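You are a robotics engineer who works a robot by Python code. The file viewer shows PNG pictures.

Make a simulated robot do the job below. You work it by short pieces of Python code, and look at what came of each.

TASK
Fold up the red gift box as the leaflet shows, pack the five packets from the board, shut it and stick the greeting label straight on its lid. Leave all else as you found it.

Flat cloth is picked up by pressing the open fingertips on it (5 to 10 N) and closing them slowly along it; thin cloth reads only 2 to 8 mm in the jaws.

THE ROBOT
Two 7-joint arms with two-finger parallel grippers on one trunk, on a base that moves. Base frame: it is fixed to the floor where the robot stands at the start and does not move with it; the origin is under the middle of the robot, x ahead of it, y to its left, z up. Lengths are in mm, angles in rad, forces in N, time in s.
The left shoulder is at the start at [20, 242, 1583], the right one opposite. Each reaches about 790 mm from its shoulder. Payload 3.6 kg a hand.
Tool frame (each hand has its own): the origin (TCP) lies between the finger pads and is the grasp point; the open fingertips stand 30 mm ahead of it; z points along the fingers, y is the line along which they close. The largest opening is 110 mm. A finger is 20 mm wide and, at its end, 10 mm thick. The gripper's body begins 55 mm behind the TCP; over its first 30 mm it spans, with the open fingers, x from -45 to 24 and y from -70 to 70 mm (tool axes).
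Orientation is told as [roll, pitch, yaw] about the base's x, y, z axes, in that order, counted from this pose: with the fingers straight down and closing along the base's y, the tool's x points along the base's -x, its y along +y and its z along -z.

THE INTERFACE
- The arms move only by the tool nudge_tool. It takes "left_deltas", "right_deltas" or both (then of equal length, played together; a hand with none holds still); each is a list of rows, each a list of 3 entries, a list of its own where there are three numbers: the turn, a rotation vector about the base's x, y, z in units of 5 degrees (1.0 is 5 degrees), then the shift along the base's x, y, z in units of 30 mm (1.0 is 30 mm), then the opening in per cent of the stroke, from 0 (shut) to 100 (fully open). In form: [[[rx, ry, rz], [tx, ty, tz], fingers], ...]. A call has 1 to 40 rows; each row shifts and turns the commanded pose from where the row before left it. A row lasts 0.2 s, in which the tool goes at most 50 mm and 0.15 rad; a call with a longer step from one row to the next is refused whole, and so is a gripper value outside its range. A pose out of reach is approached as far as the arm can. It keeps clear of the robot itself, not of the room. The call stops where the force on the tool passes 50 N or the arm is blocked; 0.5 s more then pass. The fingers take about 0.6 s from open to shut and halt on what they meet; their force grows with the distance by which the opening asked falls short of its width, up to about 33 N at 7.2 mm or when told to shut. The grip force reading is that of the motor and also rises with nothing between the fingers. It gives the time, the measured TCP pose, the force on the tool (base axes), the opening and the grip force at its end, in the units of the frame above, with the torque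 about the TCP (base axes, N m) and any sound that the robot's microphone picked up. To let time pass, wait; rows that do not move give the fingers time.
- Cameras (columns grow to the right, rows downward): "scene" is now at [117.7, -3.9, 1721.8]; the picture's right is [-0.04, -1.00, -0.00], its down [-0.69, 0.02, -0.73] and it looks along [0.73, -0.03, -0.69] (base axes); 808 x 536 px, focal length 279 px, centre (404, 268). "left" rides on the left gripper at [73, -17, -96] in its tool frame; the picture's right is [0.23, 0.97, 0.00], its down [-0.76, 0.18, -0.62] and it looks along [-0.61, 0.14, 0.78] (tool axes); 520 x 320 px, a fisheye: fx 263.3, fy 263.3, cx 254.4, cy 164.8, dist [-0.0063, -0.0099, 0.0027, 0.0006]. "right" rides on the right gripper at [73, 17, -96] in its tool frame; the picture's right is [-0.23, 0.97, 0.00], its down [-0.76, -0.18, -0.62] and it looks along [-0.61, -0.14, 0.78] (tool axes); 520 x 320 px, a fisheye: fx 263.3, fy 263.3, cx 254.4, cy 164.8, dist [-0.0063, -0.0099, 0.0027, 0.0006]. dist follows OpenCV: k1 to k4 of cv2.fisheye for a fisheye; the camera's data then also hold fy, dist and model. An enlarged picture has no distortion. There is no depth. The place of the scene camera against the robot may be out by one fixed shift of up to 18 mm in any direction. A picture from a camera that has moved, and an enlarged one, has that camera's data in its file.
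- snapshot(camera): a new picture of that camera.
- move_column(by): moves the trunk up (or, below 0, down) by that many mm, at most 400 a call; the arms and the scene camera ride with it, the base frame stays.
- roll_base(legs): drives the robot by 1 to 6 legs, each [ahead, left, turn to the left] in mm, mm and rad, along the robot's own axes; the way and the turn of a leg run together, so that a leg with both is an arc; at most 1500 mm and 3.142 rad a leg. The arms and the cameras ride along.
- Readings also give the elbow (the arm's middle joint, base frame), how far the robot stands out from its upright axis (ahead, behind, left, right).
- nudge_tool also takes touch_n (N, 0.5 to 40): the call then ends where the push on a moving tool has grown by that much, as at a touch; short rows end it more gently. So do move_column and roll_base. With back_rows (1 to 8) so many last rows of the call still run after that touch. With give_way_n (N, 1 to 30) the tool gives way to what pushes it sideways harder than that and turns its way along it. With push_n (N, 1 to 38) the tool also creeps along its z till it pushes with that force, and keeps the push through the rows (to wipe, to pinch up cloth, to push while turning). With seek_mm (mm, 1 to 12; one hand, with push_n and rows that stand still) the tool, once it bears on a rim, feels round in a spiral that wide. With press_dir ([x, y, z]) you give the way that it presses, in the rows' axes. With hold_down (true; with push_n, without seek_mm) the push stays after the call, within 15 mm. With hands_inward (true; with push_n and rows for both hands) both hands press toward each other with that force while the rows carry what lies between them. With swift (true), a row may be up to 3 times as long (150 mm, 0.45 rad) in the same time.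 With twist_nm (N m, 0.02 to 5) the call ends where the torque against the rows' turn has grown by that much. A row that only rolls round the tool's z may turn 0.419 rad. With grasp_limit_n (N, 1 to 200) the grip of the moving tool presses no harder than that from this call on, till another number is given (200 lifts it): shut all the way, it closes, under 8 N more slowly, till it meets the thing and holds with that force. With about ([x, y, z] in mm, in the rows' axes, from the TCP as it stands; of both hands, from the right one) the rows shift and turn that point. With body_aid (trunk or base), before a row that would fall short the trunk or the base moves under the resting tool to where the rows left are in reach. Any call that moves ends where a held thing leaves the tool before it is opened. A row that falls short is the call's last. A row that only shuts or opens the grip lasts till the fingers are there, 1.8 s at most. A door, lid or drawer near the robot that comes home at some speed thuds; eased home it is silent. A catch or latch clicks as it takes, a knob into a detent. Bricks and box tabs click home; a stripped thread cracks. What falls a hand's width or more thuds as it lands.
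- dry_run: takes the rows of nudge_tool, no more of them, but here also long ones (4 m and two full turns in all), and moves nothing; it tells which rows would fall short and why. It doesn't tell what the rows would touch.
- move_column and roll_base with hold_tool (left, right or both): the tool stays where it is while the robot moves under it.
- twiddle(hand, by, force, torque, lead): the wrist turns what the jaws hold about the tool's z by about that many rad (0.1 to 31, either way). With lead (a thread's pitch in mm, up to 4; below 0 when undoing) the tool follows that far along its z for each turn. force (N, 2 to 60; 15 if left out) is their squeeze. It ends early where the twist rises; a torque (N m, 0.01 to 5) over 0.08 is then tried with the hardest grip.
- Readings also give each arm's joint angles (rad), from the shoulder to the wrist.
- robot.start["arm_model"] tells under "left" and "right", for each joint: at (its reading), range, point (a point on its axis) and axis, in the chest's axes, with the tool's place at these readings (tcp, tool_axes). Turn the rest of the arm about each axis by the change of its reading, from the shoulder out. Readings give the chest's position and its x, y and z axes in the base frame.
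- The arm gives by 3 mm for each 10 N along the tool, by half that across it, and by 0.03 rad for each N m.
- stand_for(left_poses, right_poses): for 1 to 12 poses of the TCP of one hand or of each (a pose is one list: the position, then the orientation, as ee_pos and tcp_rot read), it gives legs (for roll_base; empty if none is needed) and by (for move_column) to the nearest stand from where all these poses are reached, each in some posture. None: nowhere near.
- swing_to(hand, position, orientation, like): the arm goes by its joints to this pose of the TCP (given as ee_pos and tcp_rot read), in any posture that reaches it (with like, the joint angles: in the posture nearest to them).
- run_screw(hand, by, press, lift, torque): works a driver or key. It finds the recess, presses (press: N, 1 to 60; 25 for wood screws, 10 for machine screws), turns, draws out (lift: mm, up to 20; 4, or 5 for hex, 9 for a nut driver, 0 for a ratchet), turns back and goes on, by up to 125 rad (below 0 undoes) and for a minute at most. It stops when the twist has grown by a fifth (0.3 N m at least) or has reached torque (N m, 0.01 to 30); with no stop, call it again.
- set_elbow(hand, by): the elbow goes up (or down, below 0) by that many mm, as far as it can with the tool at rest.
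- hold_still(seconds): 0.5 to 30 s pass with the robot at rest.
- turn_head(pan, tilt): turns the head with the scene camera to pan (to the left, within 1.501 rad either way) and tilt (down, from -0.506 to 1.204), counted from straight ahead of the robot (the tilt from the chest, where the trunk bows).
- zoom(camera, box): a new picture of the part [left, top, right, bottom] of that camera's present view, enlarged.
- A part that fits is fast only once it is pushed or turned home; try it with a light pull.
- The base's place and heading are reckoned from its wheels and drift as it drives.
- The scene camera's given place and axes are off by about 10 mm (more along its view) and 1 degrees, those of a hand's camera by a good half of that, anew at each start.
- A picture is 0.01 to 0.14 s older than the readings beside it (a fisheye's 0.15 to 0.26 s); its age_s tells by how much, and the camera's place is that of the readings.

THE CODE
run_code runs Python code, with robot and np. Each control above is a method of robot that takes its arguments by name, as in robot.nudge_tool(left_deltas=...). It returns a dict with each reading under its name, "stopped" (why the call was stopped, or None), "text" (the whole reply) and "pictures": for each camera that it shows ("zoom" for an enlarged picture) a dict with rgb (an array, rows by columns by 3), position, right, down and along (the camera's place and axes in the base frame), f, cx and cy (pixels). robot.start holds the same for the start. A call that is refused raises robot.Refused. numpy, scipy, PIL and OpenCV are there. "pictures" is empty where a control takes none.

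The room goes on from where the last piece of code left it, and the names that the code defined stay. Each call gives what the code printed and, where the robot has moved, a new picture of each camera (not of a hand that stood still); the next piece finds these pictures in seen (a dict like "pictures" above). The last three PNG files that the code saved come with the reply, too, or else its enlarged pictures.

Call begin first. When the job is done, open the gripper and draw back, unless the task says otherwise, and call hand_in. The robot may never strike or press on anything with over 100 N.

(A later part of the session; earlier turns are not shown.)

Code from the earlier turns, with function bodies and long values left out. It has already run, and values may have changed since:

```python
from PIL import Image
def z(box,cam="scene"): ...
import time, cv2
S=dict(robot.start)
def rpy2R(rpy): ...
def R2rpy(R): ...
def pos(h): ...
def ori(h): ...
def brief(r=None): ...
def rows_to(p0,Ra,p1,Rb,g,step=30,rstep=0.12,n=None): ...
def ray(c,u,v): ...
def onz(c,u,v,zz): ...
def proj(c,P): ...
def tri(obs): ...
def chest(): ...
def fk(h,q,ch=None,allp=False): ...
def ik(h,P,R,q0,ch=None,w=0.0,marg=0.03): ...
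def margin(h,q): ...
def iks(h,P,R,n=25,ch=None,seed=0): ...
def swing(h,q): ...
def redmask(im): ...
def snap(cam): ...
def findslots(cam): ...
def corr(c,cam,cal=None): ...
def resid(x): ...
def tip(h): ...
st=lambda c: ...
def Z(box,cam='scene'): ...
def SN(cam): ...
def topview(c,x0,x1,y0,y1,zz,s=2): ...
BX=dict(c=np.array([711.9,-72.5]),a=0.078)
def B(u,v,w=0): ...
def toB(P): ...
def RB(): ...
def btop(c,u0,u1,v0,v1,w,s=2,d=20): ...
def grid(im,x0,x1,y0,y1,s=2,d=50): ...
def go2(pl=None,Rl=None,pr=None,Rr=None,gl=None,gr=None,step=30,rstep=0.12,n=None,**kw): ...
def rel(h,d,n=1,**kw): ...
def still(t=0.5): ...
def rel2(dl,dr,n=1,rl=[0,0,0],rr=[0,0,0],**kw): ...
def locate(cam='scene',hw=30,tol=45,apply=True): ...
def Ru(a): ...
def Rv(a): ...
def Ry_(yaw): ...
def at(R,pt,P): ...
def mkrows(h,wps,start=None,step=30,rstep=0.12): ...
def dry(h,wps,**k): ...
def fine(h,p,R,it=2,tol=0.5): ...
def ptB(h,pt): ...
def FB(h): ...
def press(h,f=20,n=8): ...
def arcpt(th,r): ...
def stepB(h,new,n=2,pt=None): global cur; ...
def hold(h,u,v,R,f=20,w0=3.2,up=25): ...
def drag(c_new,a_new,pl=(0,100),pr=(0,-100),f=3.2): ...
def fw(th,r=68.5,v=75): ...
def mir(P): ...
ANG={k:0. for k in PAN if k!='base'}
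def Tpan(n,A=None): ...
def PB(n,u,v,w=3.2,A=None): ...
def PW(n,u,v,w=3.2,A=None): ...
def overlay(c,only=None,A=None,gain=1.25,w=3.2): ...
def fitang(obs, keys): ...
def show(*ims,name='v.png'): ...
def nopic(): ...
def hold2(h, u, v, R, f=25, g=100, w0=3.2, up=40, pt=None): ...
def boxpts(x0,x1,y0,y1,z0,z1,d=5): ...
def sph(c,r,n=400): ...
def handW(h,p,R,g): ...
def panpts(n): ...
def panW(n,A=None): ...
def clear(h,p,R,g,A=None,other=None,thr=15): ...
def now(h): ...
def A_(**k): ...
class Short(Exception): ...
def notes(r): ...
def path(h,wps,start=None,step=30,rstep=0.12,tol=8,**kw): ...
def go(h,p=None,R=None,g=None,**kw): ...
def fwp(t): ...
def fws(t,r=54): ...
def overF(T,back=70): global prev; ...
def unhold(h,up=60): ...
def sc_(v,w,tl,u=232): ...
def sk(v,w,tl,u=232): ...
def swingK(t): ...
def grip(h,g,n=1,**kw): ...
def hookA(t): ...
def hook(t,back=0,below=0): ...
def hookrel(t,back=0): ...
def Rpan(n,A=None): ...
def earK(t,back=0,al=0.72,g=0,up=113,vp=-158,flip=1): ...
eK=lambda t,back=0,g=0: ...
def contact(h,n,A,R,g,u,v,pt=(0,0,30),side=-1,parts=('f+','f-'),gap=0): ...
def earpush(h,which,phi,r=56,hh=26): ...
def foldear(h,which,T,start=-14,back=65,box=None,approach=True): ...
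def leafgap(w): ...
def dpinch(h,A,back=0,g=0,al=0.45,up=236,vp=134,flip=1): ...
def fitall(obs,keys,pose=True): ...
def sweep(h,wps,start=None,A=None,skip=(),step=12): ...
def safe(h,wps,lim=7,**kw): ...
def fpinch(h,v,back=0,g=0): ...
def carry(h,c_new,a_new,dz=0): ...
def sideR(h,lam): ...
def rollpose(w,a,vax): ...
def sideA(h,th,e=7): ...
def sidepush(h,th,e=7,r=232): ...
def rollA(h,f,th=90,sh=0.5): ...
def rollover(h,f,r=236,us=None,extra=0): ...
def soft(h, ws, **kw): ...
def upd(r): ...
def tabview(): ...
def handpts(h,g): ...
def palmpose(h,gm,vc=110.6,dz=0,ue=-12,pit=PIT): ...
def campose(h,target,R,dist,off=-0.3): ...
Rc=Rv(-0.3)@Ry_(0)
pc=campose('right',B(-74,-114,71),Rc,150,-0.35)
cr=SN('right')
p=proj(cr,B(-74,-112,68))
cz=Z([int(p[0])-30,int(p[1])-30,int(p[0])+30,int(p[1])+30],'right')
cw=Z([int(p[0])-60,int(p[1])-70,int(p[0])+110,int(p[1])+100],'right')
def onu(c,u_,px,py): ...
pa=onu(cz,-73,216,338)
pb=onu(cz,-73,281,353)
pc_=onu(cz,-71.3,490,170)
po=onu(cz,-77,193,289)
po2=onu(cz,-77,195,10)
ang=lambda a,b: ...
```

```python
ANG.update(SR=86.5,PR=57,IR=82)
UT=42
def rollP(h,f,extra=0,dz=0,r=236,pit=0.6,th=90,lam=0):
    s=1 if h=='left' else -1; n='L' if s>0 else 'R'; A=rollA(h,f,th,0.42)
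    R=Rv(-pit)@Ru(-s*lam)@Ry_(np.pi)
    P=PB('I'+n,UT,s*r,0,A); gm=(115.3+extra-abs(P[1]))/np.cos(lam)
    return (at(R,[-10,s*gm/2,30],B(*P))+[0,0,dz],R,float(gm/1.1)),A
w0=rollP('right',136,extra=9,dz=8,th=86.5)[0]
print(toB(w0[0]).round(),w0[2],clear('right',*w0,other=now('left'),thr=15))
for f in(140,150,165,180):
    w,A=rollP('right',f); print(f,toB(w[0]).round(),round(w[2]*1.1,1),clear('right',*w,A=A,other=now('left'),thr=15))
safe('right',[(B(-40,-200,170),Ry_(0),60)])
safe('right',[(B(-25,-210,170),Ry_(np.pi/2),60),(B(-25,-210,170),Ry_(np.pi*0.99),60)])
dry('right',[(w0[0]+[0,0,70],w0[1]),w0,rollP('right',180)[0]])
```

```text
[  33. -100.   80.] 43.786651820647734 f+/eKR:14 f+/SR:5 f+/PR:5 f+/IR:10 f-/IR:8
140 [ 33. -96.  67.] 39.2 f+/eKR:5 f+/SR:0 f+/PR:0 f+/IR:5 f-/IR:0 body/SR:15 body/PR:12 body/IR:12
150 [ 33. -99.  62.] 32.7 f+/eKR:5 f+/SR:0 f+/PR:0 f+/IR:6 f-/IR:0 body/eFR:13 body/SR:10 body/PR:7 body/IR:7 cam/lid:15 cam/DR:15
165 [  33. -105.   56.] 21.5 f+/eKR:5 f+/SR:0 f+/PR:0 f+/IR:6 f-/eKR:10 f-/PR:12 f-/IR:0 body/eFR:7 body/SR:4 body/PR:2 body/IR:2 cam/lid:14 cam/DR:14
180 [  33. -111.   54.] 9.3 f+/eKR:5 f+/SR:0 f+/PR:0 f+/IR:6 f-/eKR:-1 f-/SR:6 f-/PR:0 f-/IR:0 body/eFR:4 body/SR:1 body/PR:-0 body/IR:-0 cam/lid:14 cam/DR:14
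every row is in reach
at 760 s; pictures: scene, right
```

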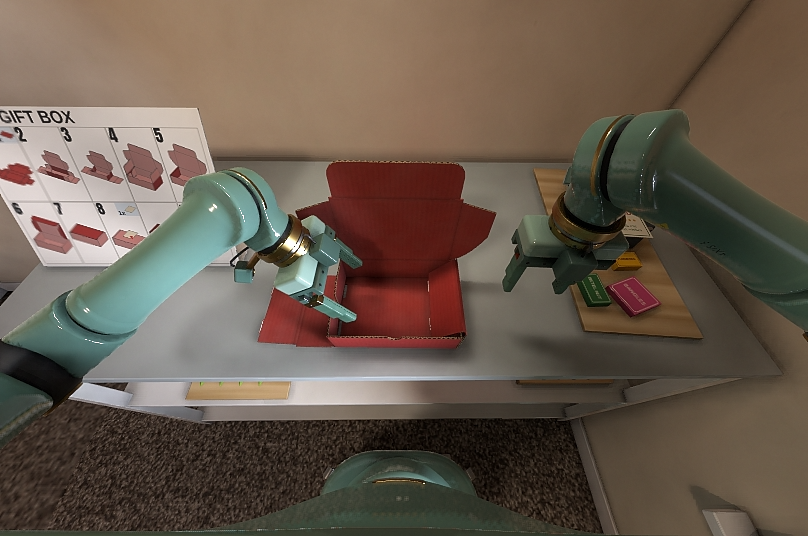

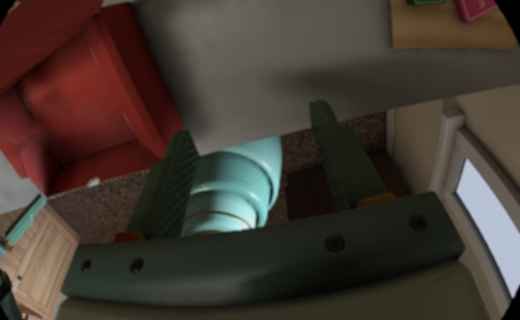

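```python
w0=rollP('right',136,extra=10,dz=8,th=86.5,r=231)[0]
safe('right',[(w0[0]+RB()@[0,-110,70],w0[1],w0[2]),(w0[0]+[0,0,70],w0[1],w0[2])],step=20)
safe('right',[w0],lim=3,step=8); still()
c1=Z([130,0,400,200],'right')
soft('right',[rollP('right',f,extra=e,r=231)[0] for f,e in((138,4),(146,1),(154,0),(162,0),(170,0),(177,0))])
cl=SN('left'); p=proj(cl,B(0,-107,30)); print(p)
c2=Z([int(p[0])-75,int(p[1])-60,int(p[0])+75,int(p[1])+90],'left')
show(overlay(c1,['SR','PR','IR'],gain=1.8),cv2.resize(np.clip(c2['rgb']*2.0,0,255).astype(np.uint8)[::-1,::-1],(780,780)))
```

```text
[-1.1  1.5 -1. ] 41.1 41.6 0.2 [-0.4  0.2  0.5]
[-0.5  0.5  0.4] 33.6 33.3 0.3 [-0.3  0.6  0.5]
[ 1.  -1.9 -0.8] 27.7 27.4 0.0 [-1.  -0.3  0.5]
[-0.1 -0.6 -0.6] 22.3 13.2 1.5 [-0.3  0.9  0. ]
[-0.9  2.1  1.1] 16.7 16.6 0.8 [-0.8  0.   1.1]
[ 1.  -0.7  0.9] 11.5 11.4 1.1 [-0.7 -0.9  1.1]
[243.45490905 145.62957581]
at 773 s; pictures: scene, right, v.png
```

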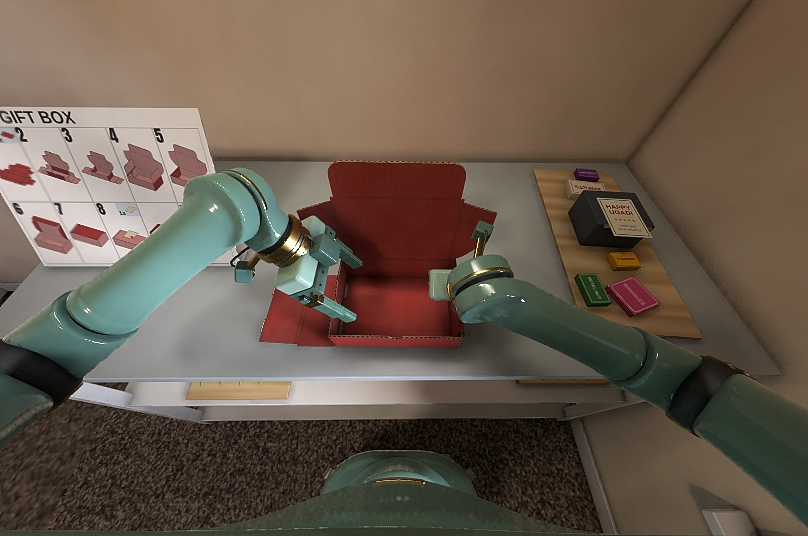

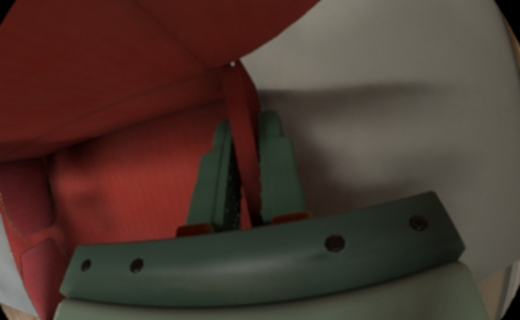

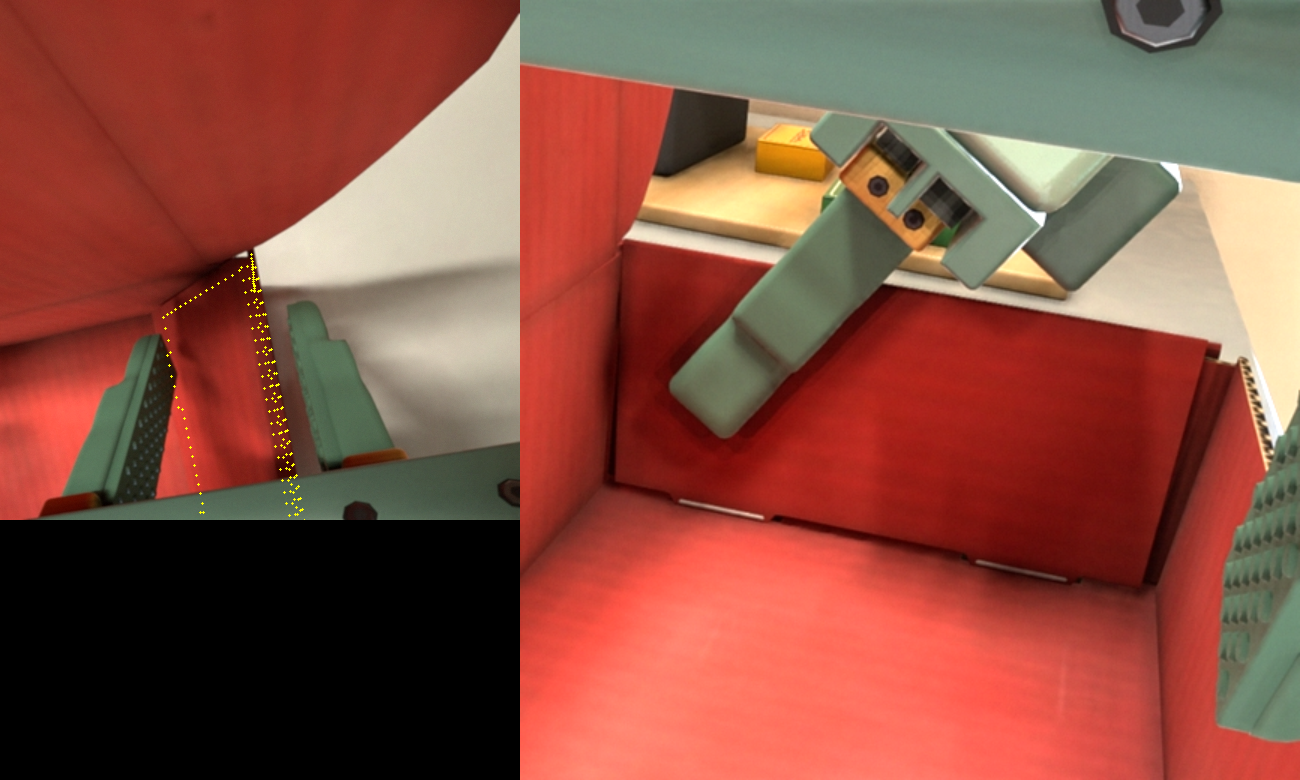

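```python
grip('right',9.4/1.1,3); still(); print(S['right_opening'],S['right_grip_force'],FB('right'),toB(pos('right')).round(1))
def tabview():
    c=Z([int(p[0])-75,int(p[1])-60,int(p[0])+75,int(p[1])+90],'left'); return np.clip(c['rgb']*2.0,0,255).astype(np.uint8)[::-1,::-1]
ims=[tabview()]
for i in range(9):
    r=rel('right',[0,0,-2],1); notes(r); notes(still()); print(toB(pos('right')).round(1),FB('right'),S['right_moment'],S['right_opening'],S['right_grip_force'])
    if FB('right')[2]>12: break
ims.append(tabview()); show(*[cv2.resize(i,(780,780)) for i in ims])
```

```text
9.6 2.8 [-0.5 -0.3 -0.7] [  34.4 -109.9   59.8]
[  34.2 -109.1   58.6] [0.5 0.7 3.8] [-0.02, -0.05, -0.02] 9.6 3.0
[  32.8 -110.6   56.6] [-0.  -0.6  4.8] [-0.04, -0.01, 0.01] 9.5 3.0
[  34.  -109.7   55.3] [-0.4 -0.6  3.9] [0.0, -0.03, -0.02] 9.6 3.3
[  34.1 -109.5   50.9] [-0.  -0.6  4.6] [-0.03, -0.02, -0.05] 9.5 3.3
[  34.6 -110.2   51. ] [-1.  -1.7  5.2] [-0.03, 0.01, -0.03] 9.5 2.9
[  33.2 -109.4   49.7] [ 0.4 -0.7  7.7] [-0.06, 0.2, -0.03] 9.6 3.0
[  33.3 -110.1   48.9] [-0.1 -2.3 11.1] [-0.06, 0.4, 0.0] 9.6 2.6
[  33.1 -110.2   48.8] [ 0.2 -1.5 12.9] [-0.02, 0.55, 0.01] 9.6 2.9
at 782 s; pictures: scene, right, v.png
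```

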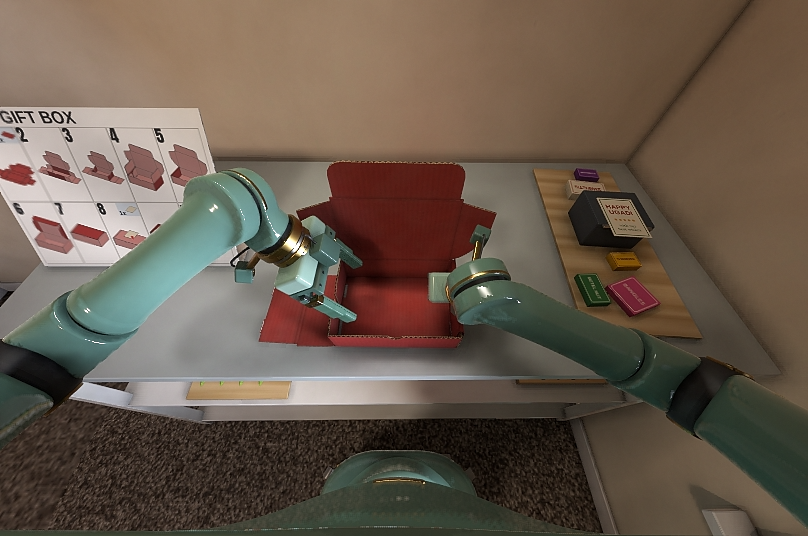

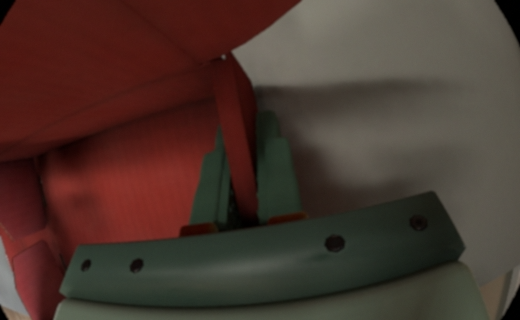

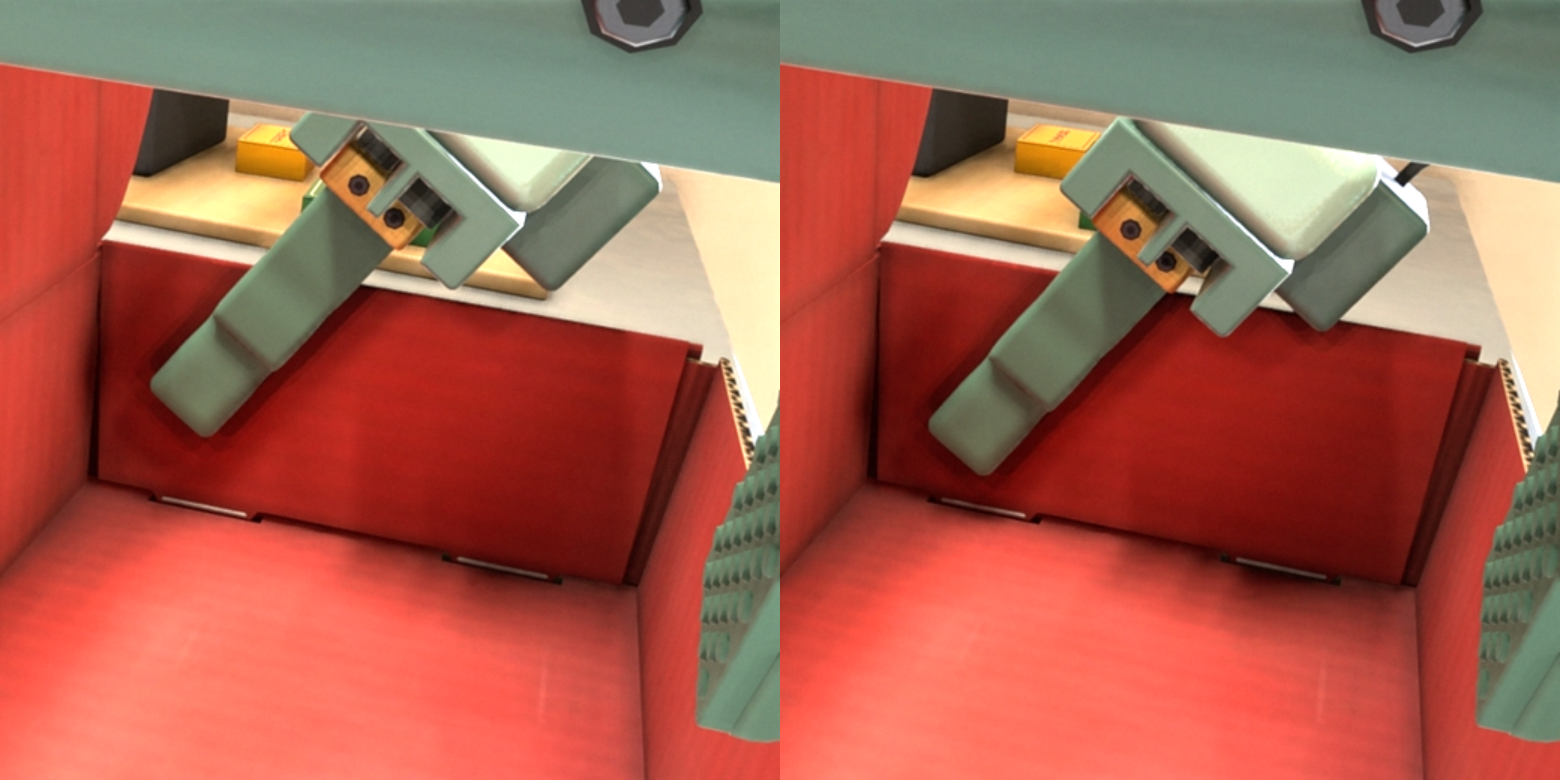

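```python
for i in range(7):
    r=rel('right',[0,0,-1.7],1); notes(r); notes(still()); print(toB(pos('right')).round(1),FB('right'),S['right_moment'],S['right_opening'],S['right_grip_force'])
    if FB('right')[2]>26: break
ims.append(tabview()); show(*[cv2.resize(i,(780,780)) for i in ims[1:]])
```

```text
[  34.9 -110.4   47.4] [ 0.2 -1.5 15.6] [-0.06, 0.76, 0.01] 9.6 3.2
[  34.  -109.8   47.8] [-2. -2. 19.] [-0.09, 0.94, 0.0] 9.6 3.6
[  32.9 -109.8   45.6] [-1.1 -2.2 21.3] [-0.03, 1.11, -0.01] 9.6 3.5
[  33.2 -110.9   46. ] [-0.6  0.4 24.1] [-0.07, 1.3, -0.05] 9.7 3.2
[  32.7 -110.4   45.7] [-0.6 -3.4 27.2] [-0.06, 1.51, -0.09] 9.4 3.1
at 786 s; pictures: scene, right, v.png
```

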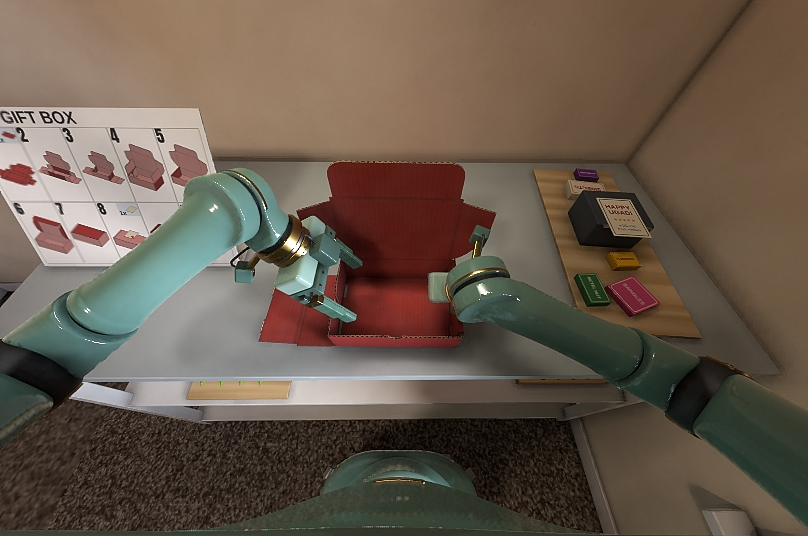

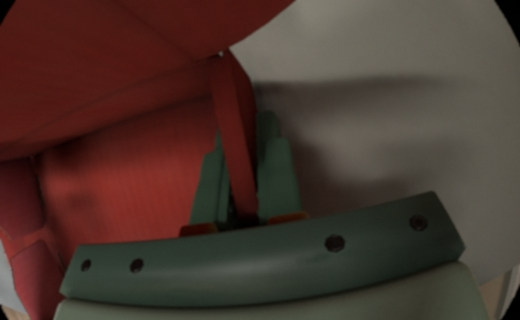

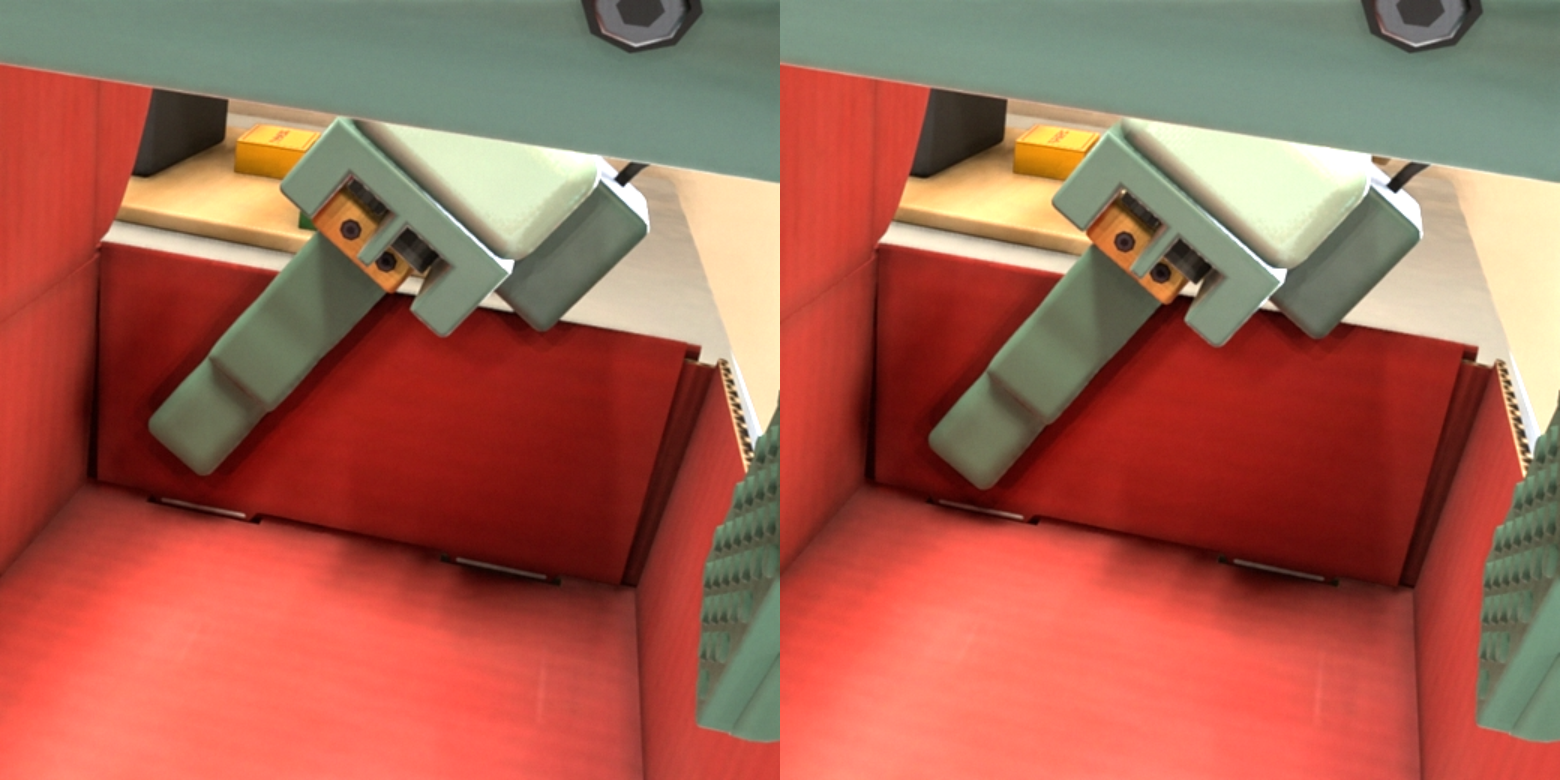

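```python
def tabzoom(u_=-40,hw=18):
    cl=SN('left'); q=proj(cl,B(u_,-106,3)); c=Z([int(q[0])-hw,int(q[1])-hw,int(q[0])+hw,int(q[1])+hw],'left'); return np.clip(c['rgb']*2.6,0,255).astype(np.uint8)[::-1,::-1]
i1=tabzoom(40,22)
r=grip('right',0,3); notes(still()); print(FB('right'),S['right_opening'],S['right_grip_force'])
i2=tabzoom(40,22); show(i1,i2)
```

```text
[ 0.2 -2.6 27.7] 8.7 33.2
at 788 s; pictures: scene, v.png
```

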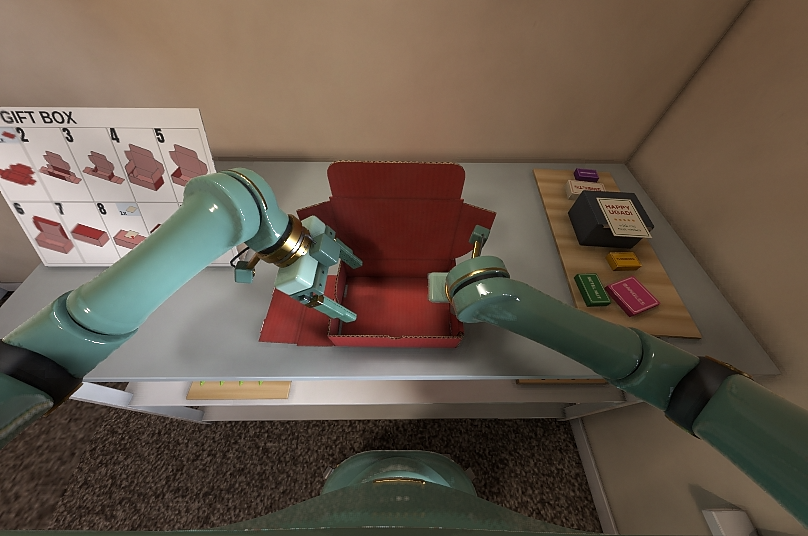

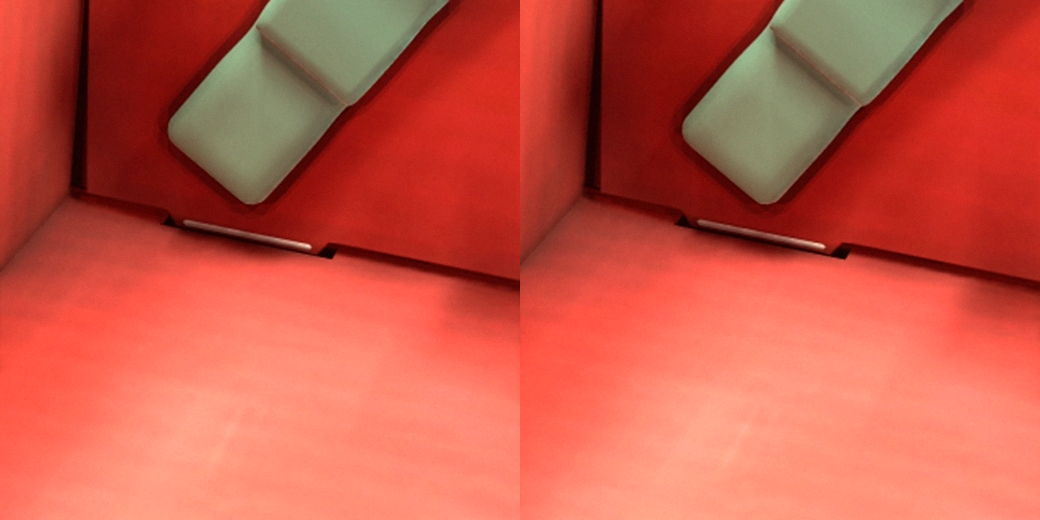

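```python
r=grip('right',13,3); notes(still()); print(FB('right'),S['right_opening'],S['right_grip_force']); i1=tabzoom(40,22)
r=grip('right',20,3); notes(still()); print(FB('right'),S['right_opening'],S['right_grip_force']); i2=tabzoom(40,22)
show(i1,i2,tabview())
```

```text
[0.8 0.1 5.8] 14.7 0.1
[0.  0.  1.2] 21.9 0.0
at 792 s; pictures: scene, right, v.png
```

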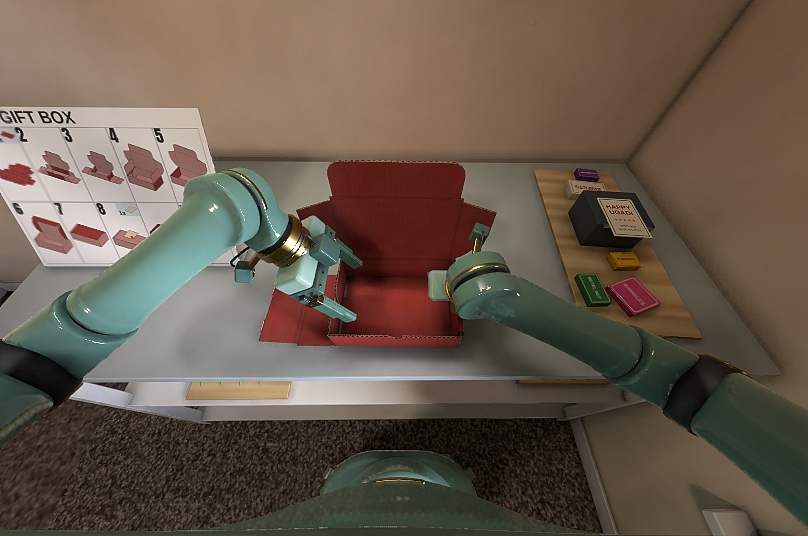

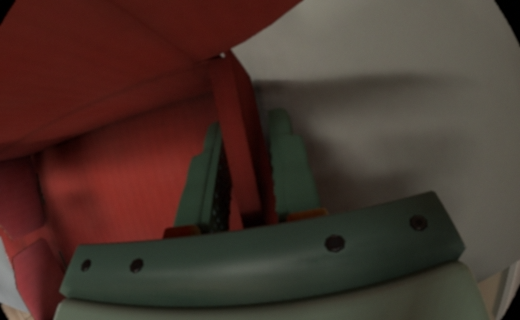

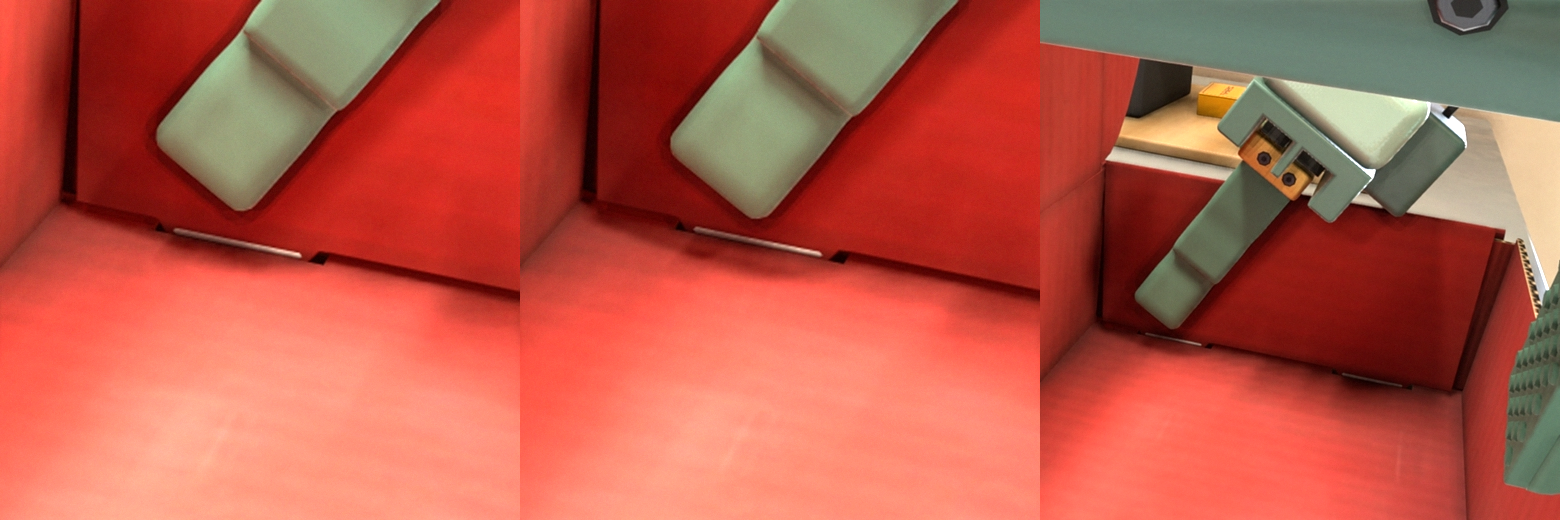

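```python
grip('right',35,2)
go('right',pos('right')-ori('right')[:,2]*30+[0,0,15],step=8); go('right',pos('right')+[0,0,45],step=15); notes(still(2))
ANG.update(SR=90,PR=85,IR=93)
safe('right',[(B(-25,-210,170),Ry_(np.pi*0.99),100),(B(-25,-210,170),Ry_(np.pi/2),100),(B(-40,-200,170),Ry_(0),100)])
safe('right',[(pc,Rc,100)],step=20); still()
cr=SN('right'); p2=proj(cr,B(-74,-112,68)); 
cz=Z([int(p2[0])-30,int(p2[1])-30,int(p2[0])+30,int(p2[1])+30],'right')
show(np.clip(cz['rgb']*1.8,0,255).astype(np.uint8),tabzoom(40,22),tabzoom(-40,22))
```

```text
Traceback (most recent call last):
  File "code123", line 3, in <module>
    go('right',pos('right')-ori('right')[:,2]*30+[0,0,15],step=8); go('right',pos('right')+[0,0,45],step=15); notes(still(2))
    ~~^^^^^^^^^^^^^^^^^^^^^^^^^^^^^^^^^^^^^^^^^^^^^^^^^^^^^^^^^^^
  File "code49", line 19, in go
    return path(h,[(pos(h) if p is None else np.array(p,float),ori(h) if R is None else R,GR[h] if g is None else g)],**kw)
  File "code49", line 16, in path
    if e>tol or er>0.06: raise Short(f'{h} off by {e:.1f} mm {er:.3f} rad, q={S[h+"_joint angles"]}')
                         ^^^^^^^^^^^^^^^^^^^^^^^^^^^^^^^^^^^^^^^^^^^^^^^^^^^^^^^^^^^^^^^^^^^^^^^^^^^^
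Short: right off by 11.1 mm 0.051 rad, q=[0.689, 0.478, -1.07, 2.166, 0.887, -2.11, -1.267]
at 794 s; pictures: scene, right
```

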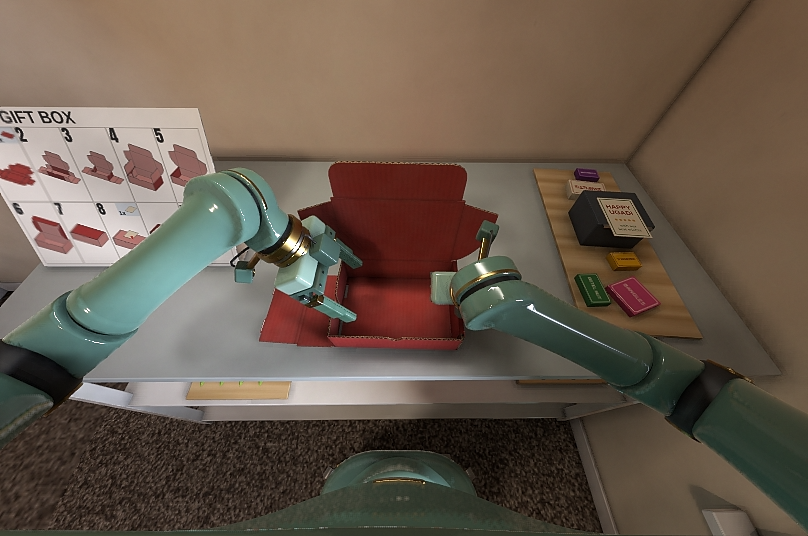

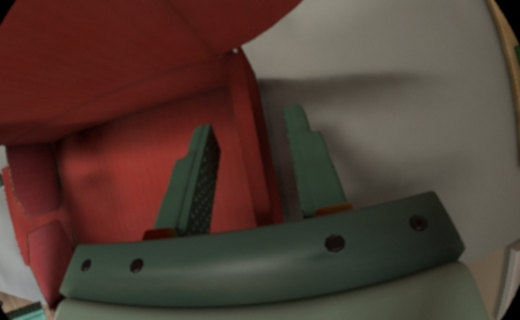

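```python
print(toB(pos('right')).round(1),FB('right'))
go('right',pos('right')+[0,0,60],step=15); notes(still(2))
ANG.update(SR=90,PR=85,IR=93)
safe('right',[(B(-25,-210,170),Ry_(np.pi*0.99),100),(B(-25,-210,170),Ry_(np.pi/2),100),(B(-40,-200,170),Ry_(0),100)])
safe('right',[(pc,Rc,100)],step=20); still()
cr=SN('right'); p2=proj(cr,B(-74,-112,68)); 
cz=Z([int(p2[0])-30,int(p2[1])-30,int(p2[0])+30,int(p2[1])+30],'right')
show(np.clip(cz['rgb']*1.8,0,255).astype(np.uint8),tabzoom(40,22),tabzoom(-40,22))
```

```text
[  18.8 -111.3   75.9] [0.9 0.7 0.3]
at 807 s; pictures: scene, right, v.png
```

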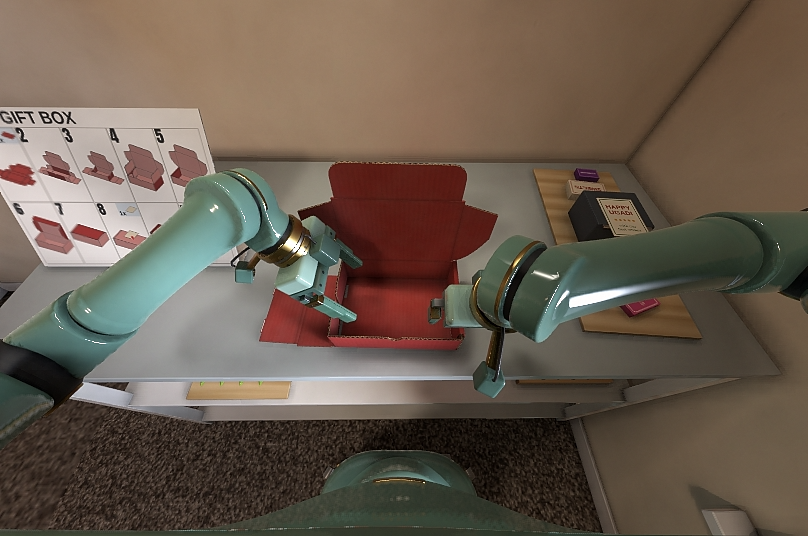

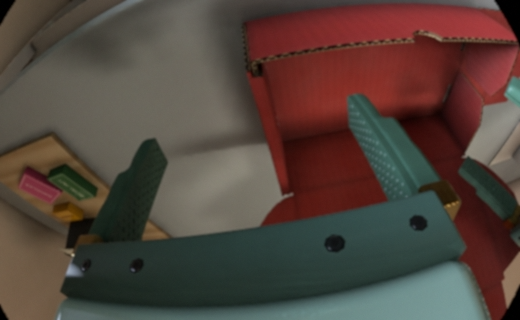

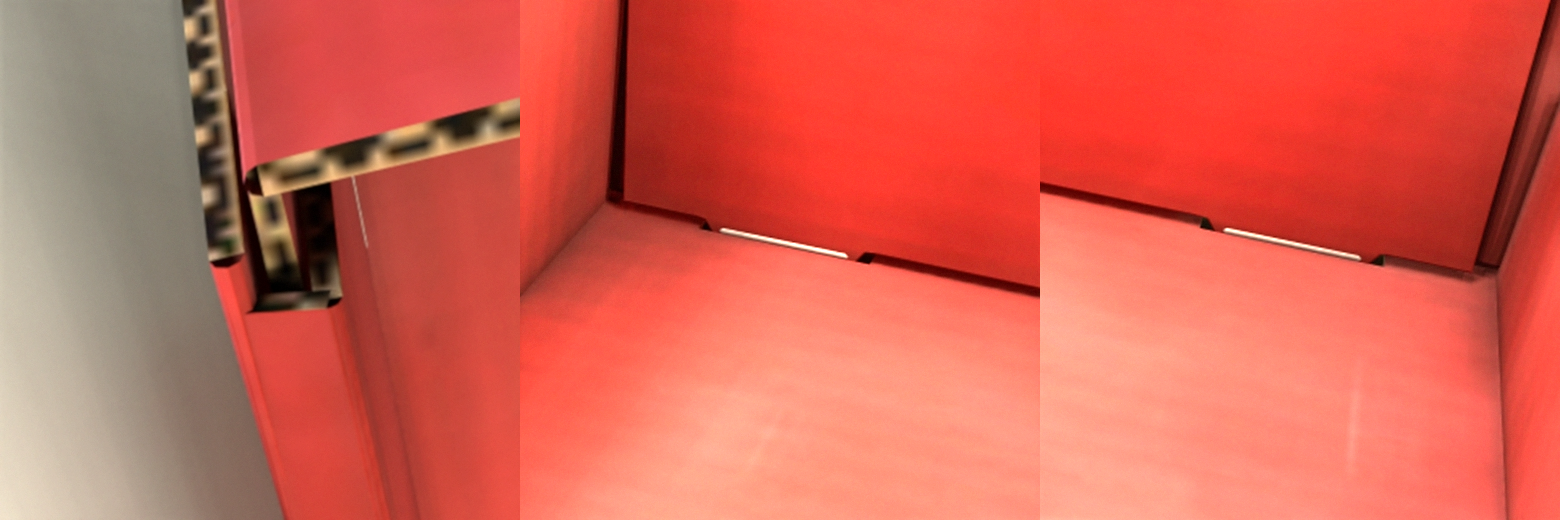

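```python
print([k for k in S if not k.startswith(('left','right','stopped'))])
pa=onu(cz,-73,252,301); pb=onu(cz,-73,330,296); f1=onu(cz,-78,260,180); f2=onu(cz,-78,520,116)
print(pa.round(1),pb.round(1),ang(pa,pb),f1.round(1),f2.round(1),ang(f1,f2))
c=Z([235,140,585,390]); show(overlay(c))
```

```text
['text', 'clock', 'trunk travel left (down, up)', 'robot x, y, heading', 'stands out', 'chest position', 'chest axes', 'head pan, tilt', 'arm_model', 'stops so far']
[ -73.  -113.1   69.5] [ -73.  -107.3   71.2] 164.03198484185262 [ -78.  -110.7   62.6] [-78.  -91.2  63. ] 178.86574715493754
at 807 s; pictures: v.png
```

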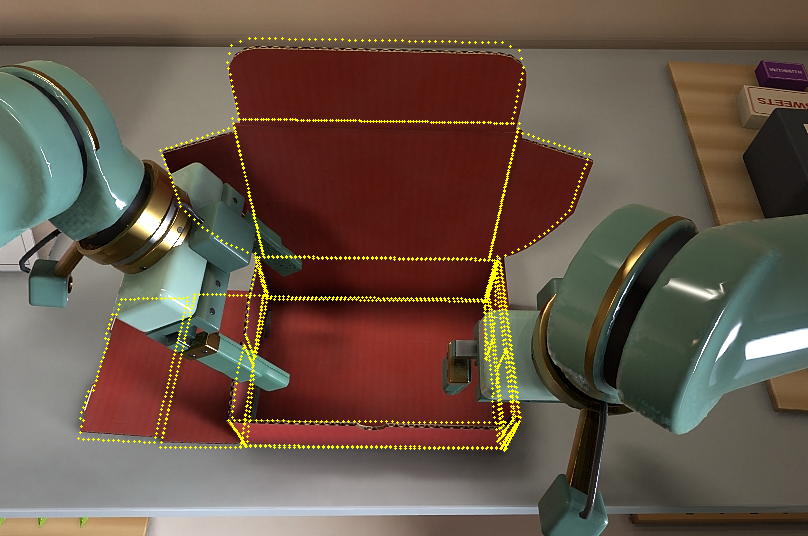

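```python
ANG.update(SR=90,PR=75,IR=103.5,K=90,F=87)
BX['c']=BX['c']+[0.5,-1.0]; BX['a']=0.028
safe('right',[(B(-30,-280,170),Ry_(0),0)],step=25)
Rp=Ru(-0.33)@Ry_(-np.pi/2)
pp=at(Rp,[0,0,30],B(-8,-106.5,73.5))
print(clear('left',pp,Rp,0,thr=15))
safe('left',[(pp+[0,0,40],Rp,0)],step=20); safe('left',[(pp+[0,0,9],Rp,0)],lim=4,step=8); fine('left',pp+[0,0,9],Rp)
rel('left',[0,0,-14],9,touch_n=3); print(ptB('left',[0,0,30]),FB('left'))
c=Z([150,0,400,200],'left'); show(overlay(c,['IR','base'],gain=1.7,w=0),tabzoom(40,22))
```

```text
f+/SR:4 f+/PR:1 f+/IR:1 f-/eFR:12 f-/SR:4 f-/PR:1 f-/IR:1
STOP stopped in row 8 (left hand): the force on the tool changed by as much as was asked; the c
[  -8.  -107.9   72.4] [-0.3 -0.2  1.9]
at 817 s; pictures: scene, right, left, v.png
```

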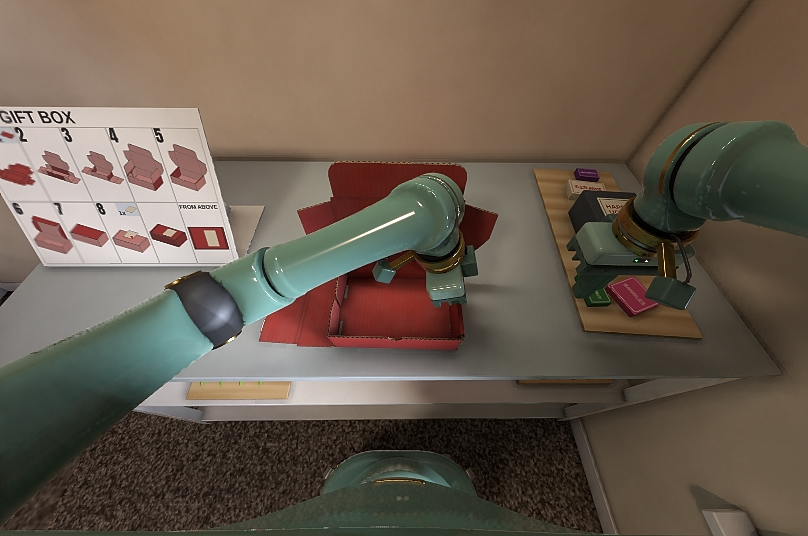

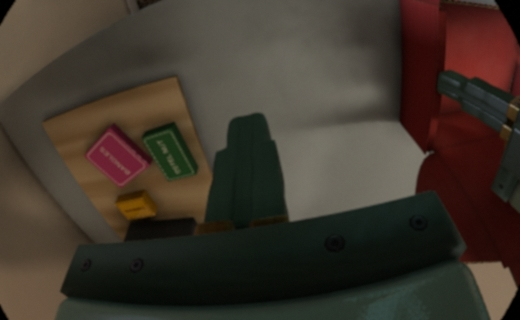

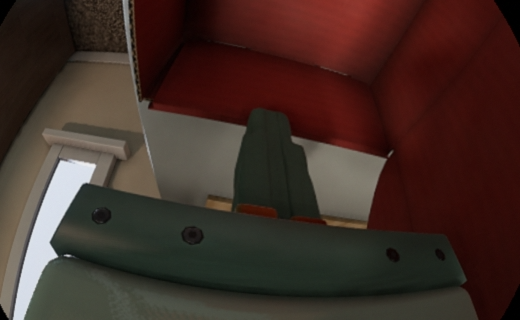

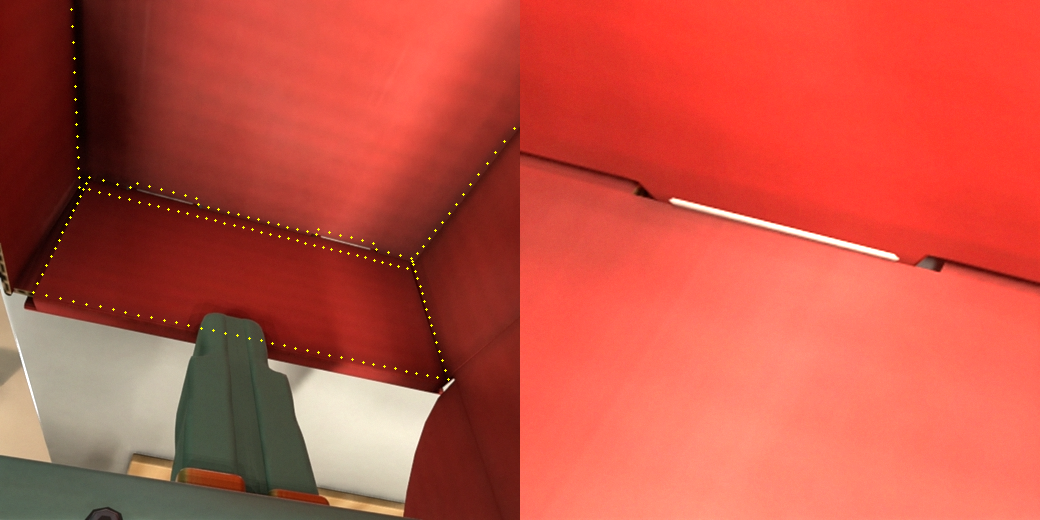

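```python
ims=[tabzoom(40,22)[130:330]]
for i in range(9):
    r=rel('left',[0,0,-1.5],1); notes(r); notes(still()); print(ptB('left',[0,0,30]),FB('left'),S['left_moment'])
    if i%2==1: ims.append(tabzoom(40,22)[130:330])
    if FB('left')[2]>33: break
ims.append(tabzoom(40,22)[130:330])
Image.fromarray(np.vstack(ims)).save('v.png')
```

```text
[  -7.9 -107.6   72.2] [-0.6 -0.9  3.6] [-0.07, -0.01, 0.03]
[  -7.9 -108.    72.2] [-1.8  1.3  5.5] [-0.01, 0.01, 0.01]
[  -8.3 -107.7   72.8] [1.8 0.5 8.8] [-0.11, -0.05, 0.03]
[  -8.3 -108.    72.4] [ 0.2  0.7 11.5] [-0.07, 0.06, -0.03]
SOUND click, click
   >> heard: click, click
[  -8.3 -108.1   72.3] [-0.8  1.9 14.9] [-0.09, 0.07, 0.01]
[  -9.8 -107.8   72.3] [-0.8  0.6 15. ] [-0.14, 0.07, -0.01]
[  -9.8 -108.1   72.3] [-0.6  2.3 20.2] [-0.13, 0.05, -0.02]
[ -10.  -107.8   71.9] [ 0.3  1.5 21.8] [-0.19, 0.02, 0.01]
[  -8.1 -107.2   71.7] [-0.8  2.5 23.8] [-0.2, 0.07, 0.0]
at 825 s; pictures: scene, v.png
```

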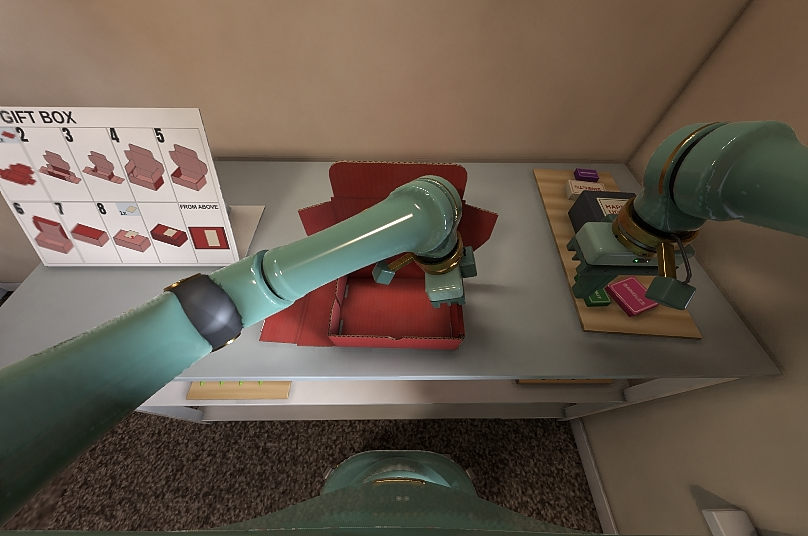

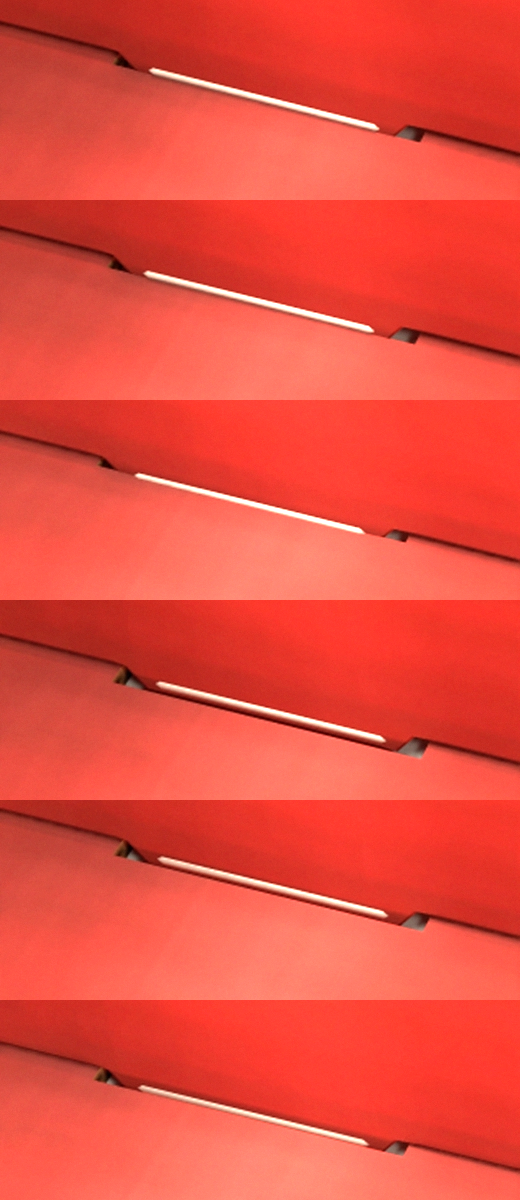

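```python
S.pop('heard',None)
unhold('left',45); still(1); i1=tabzoom(40,22)
ANG.update(SR=90,PR=85,IR=95,eKR=90,eFR=90)
safe('left',[(B(-25,0,170),Ry_(-np.pi/2),0),(B(-25,270,170),Ry_(-np.pi/2),0)],step=25)
c=Z([240,145,520,365]); show(overlay(c),i1)
```

```text
at 831 s; pictures: scene, left, v.png
```

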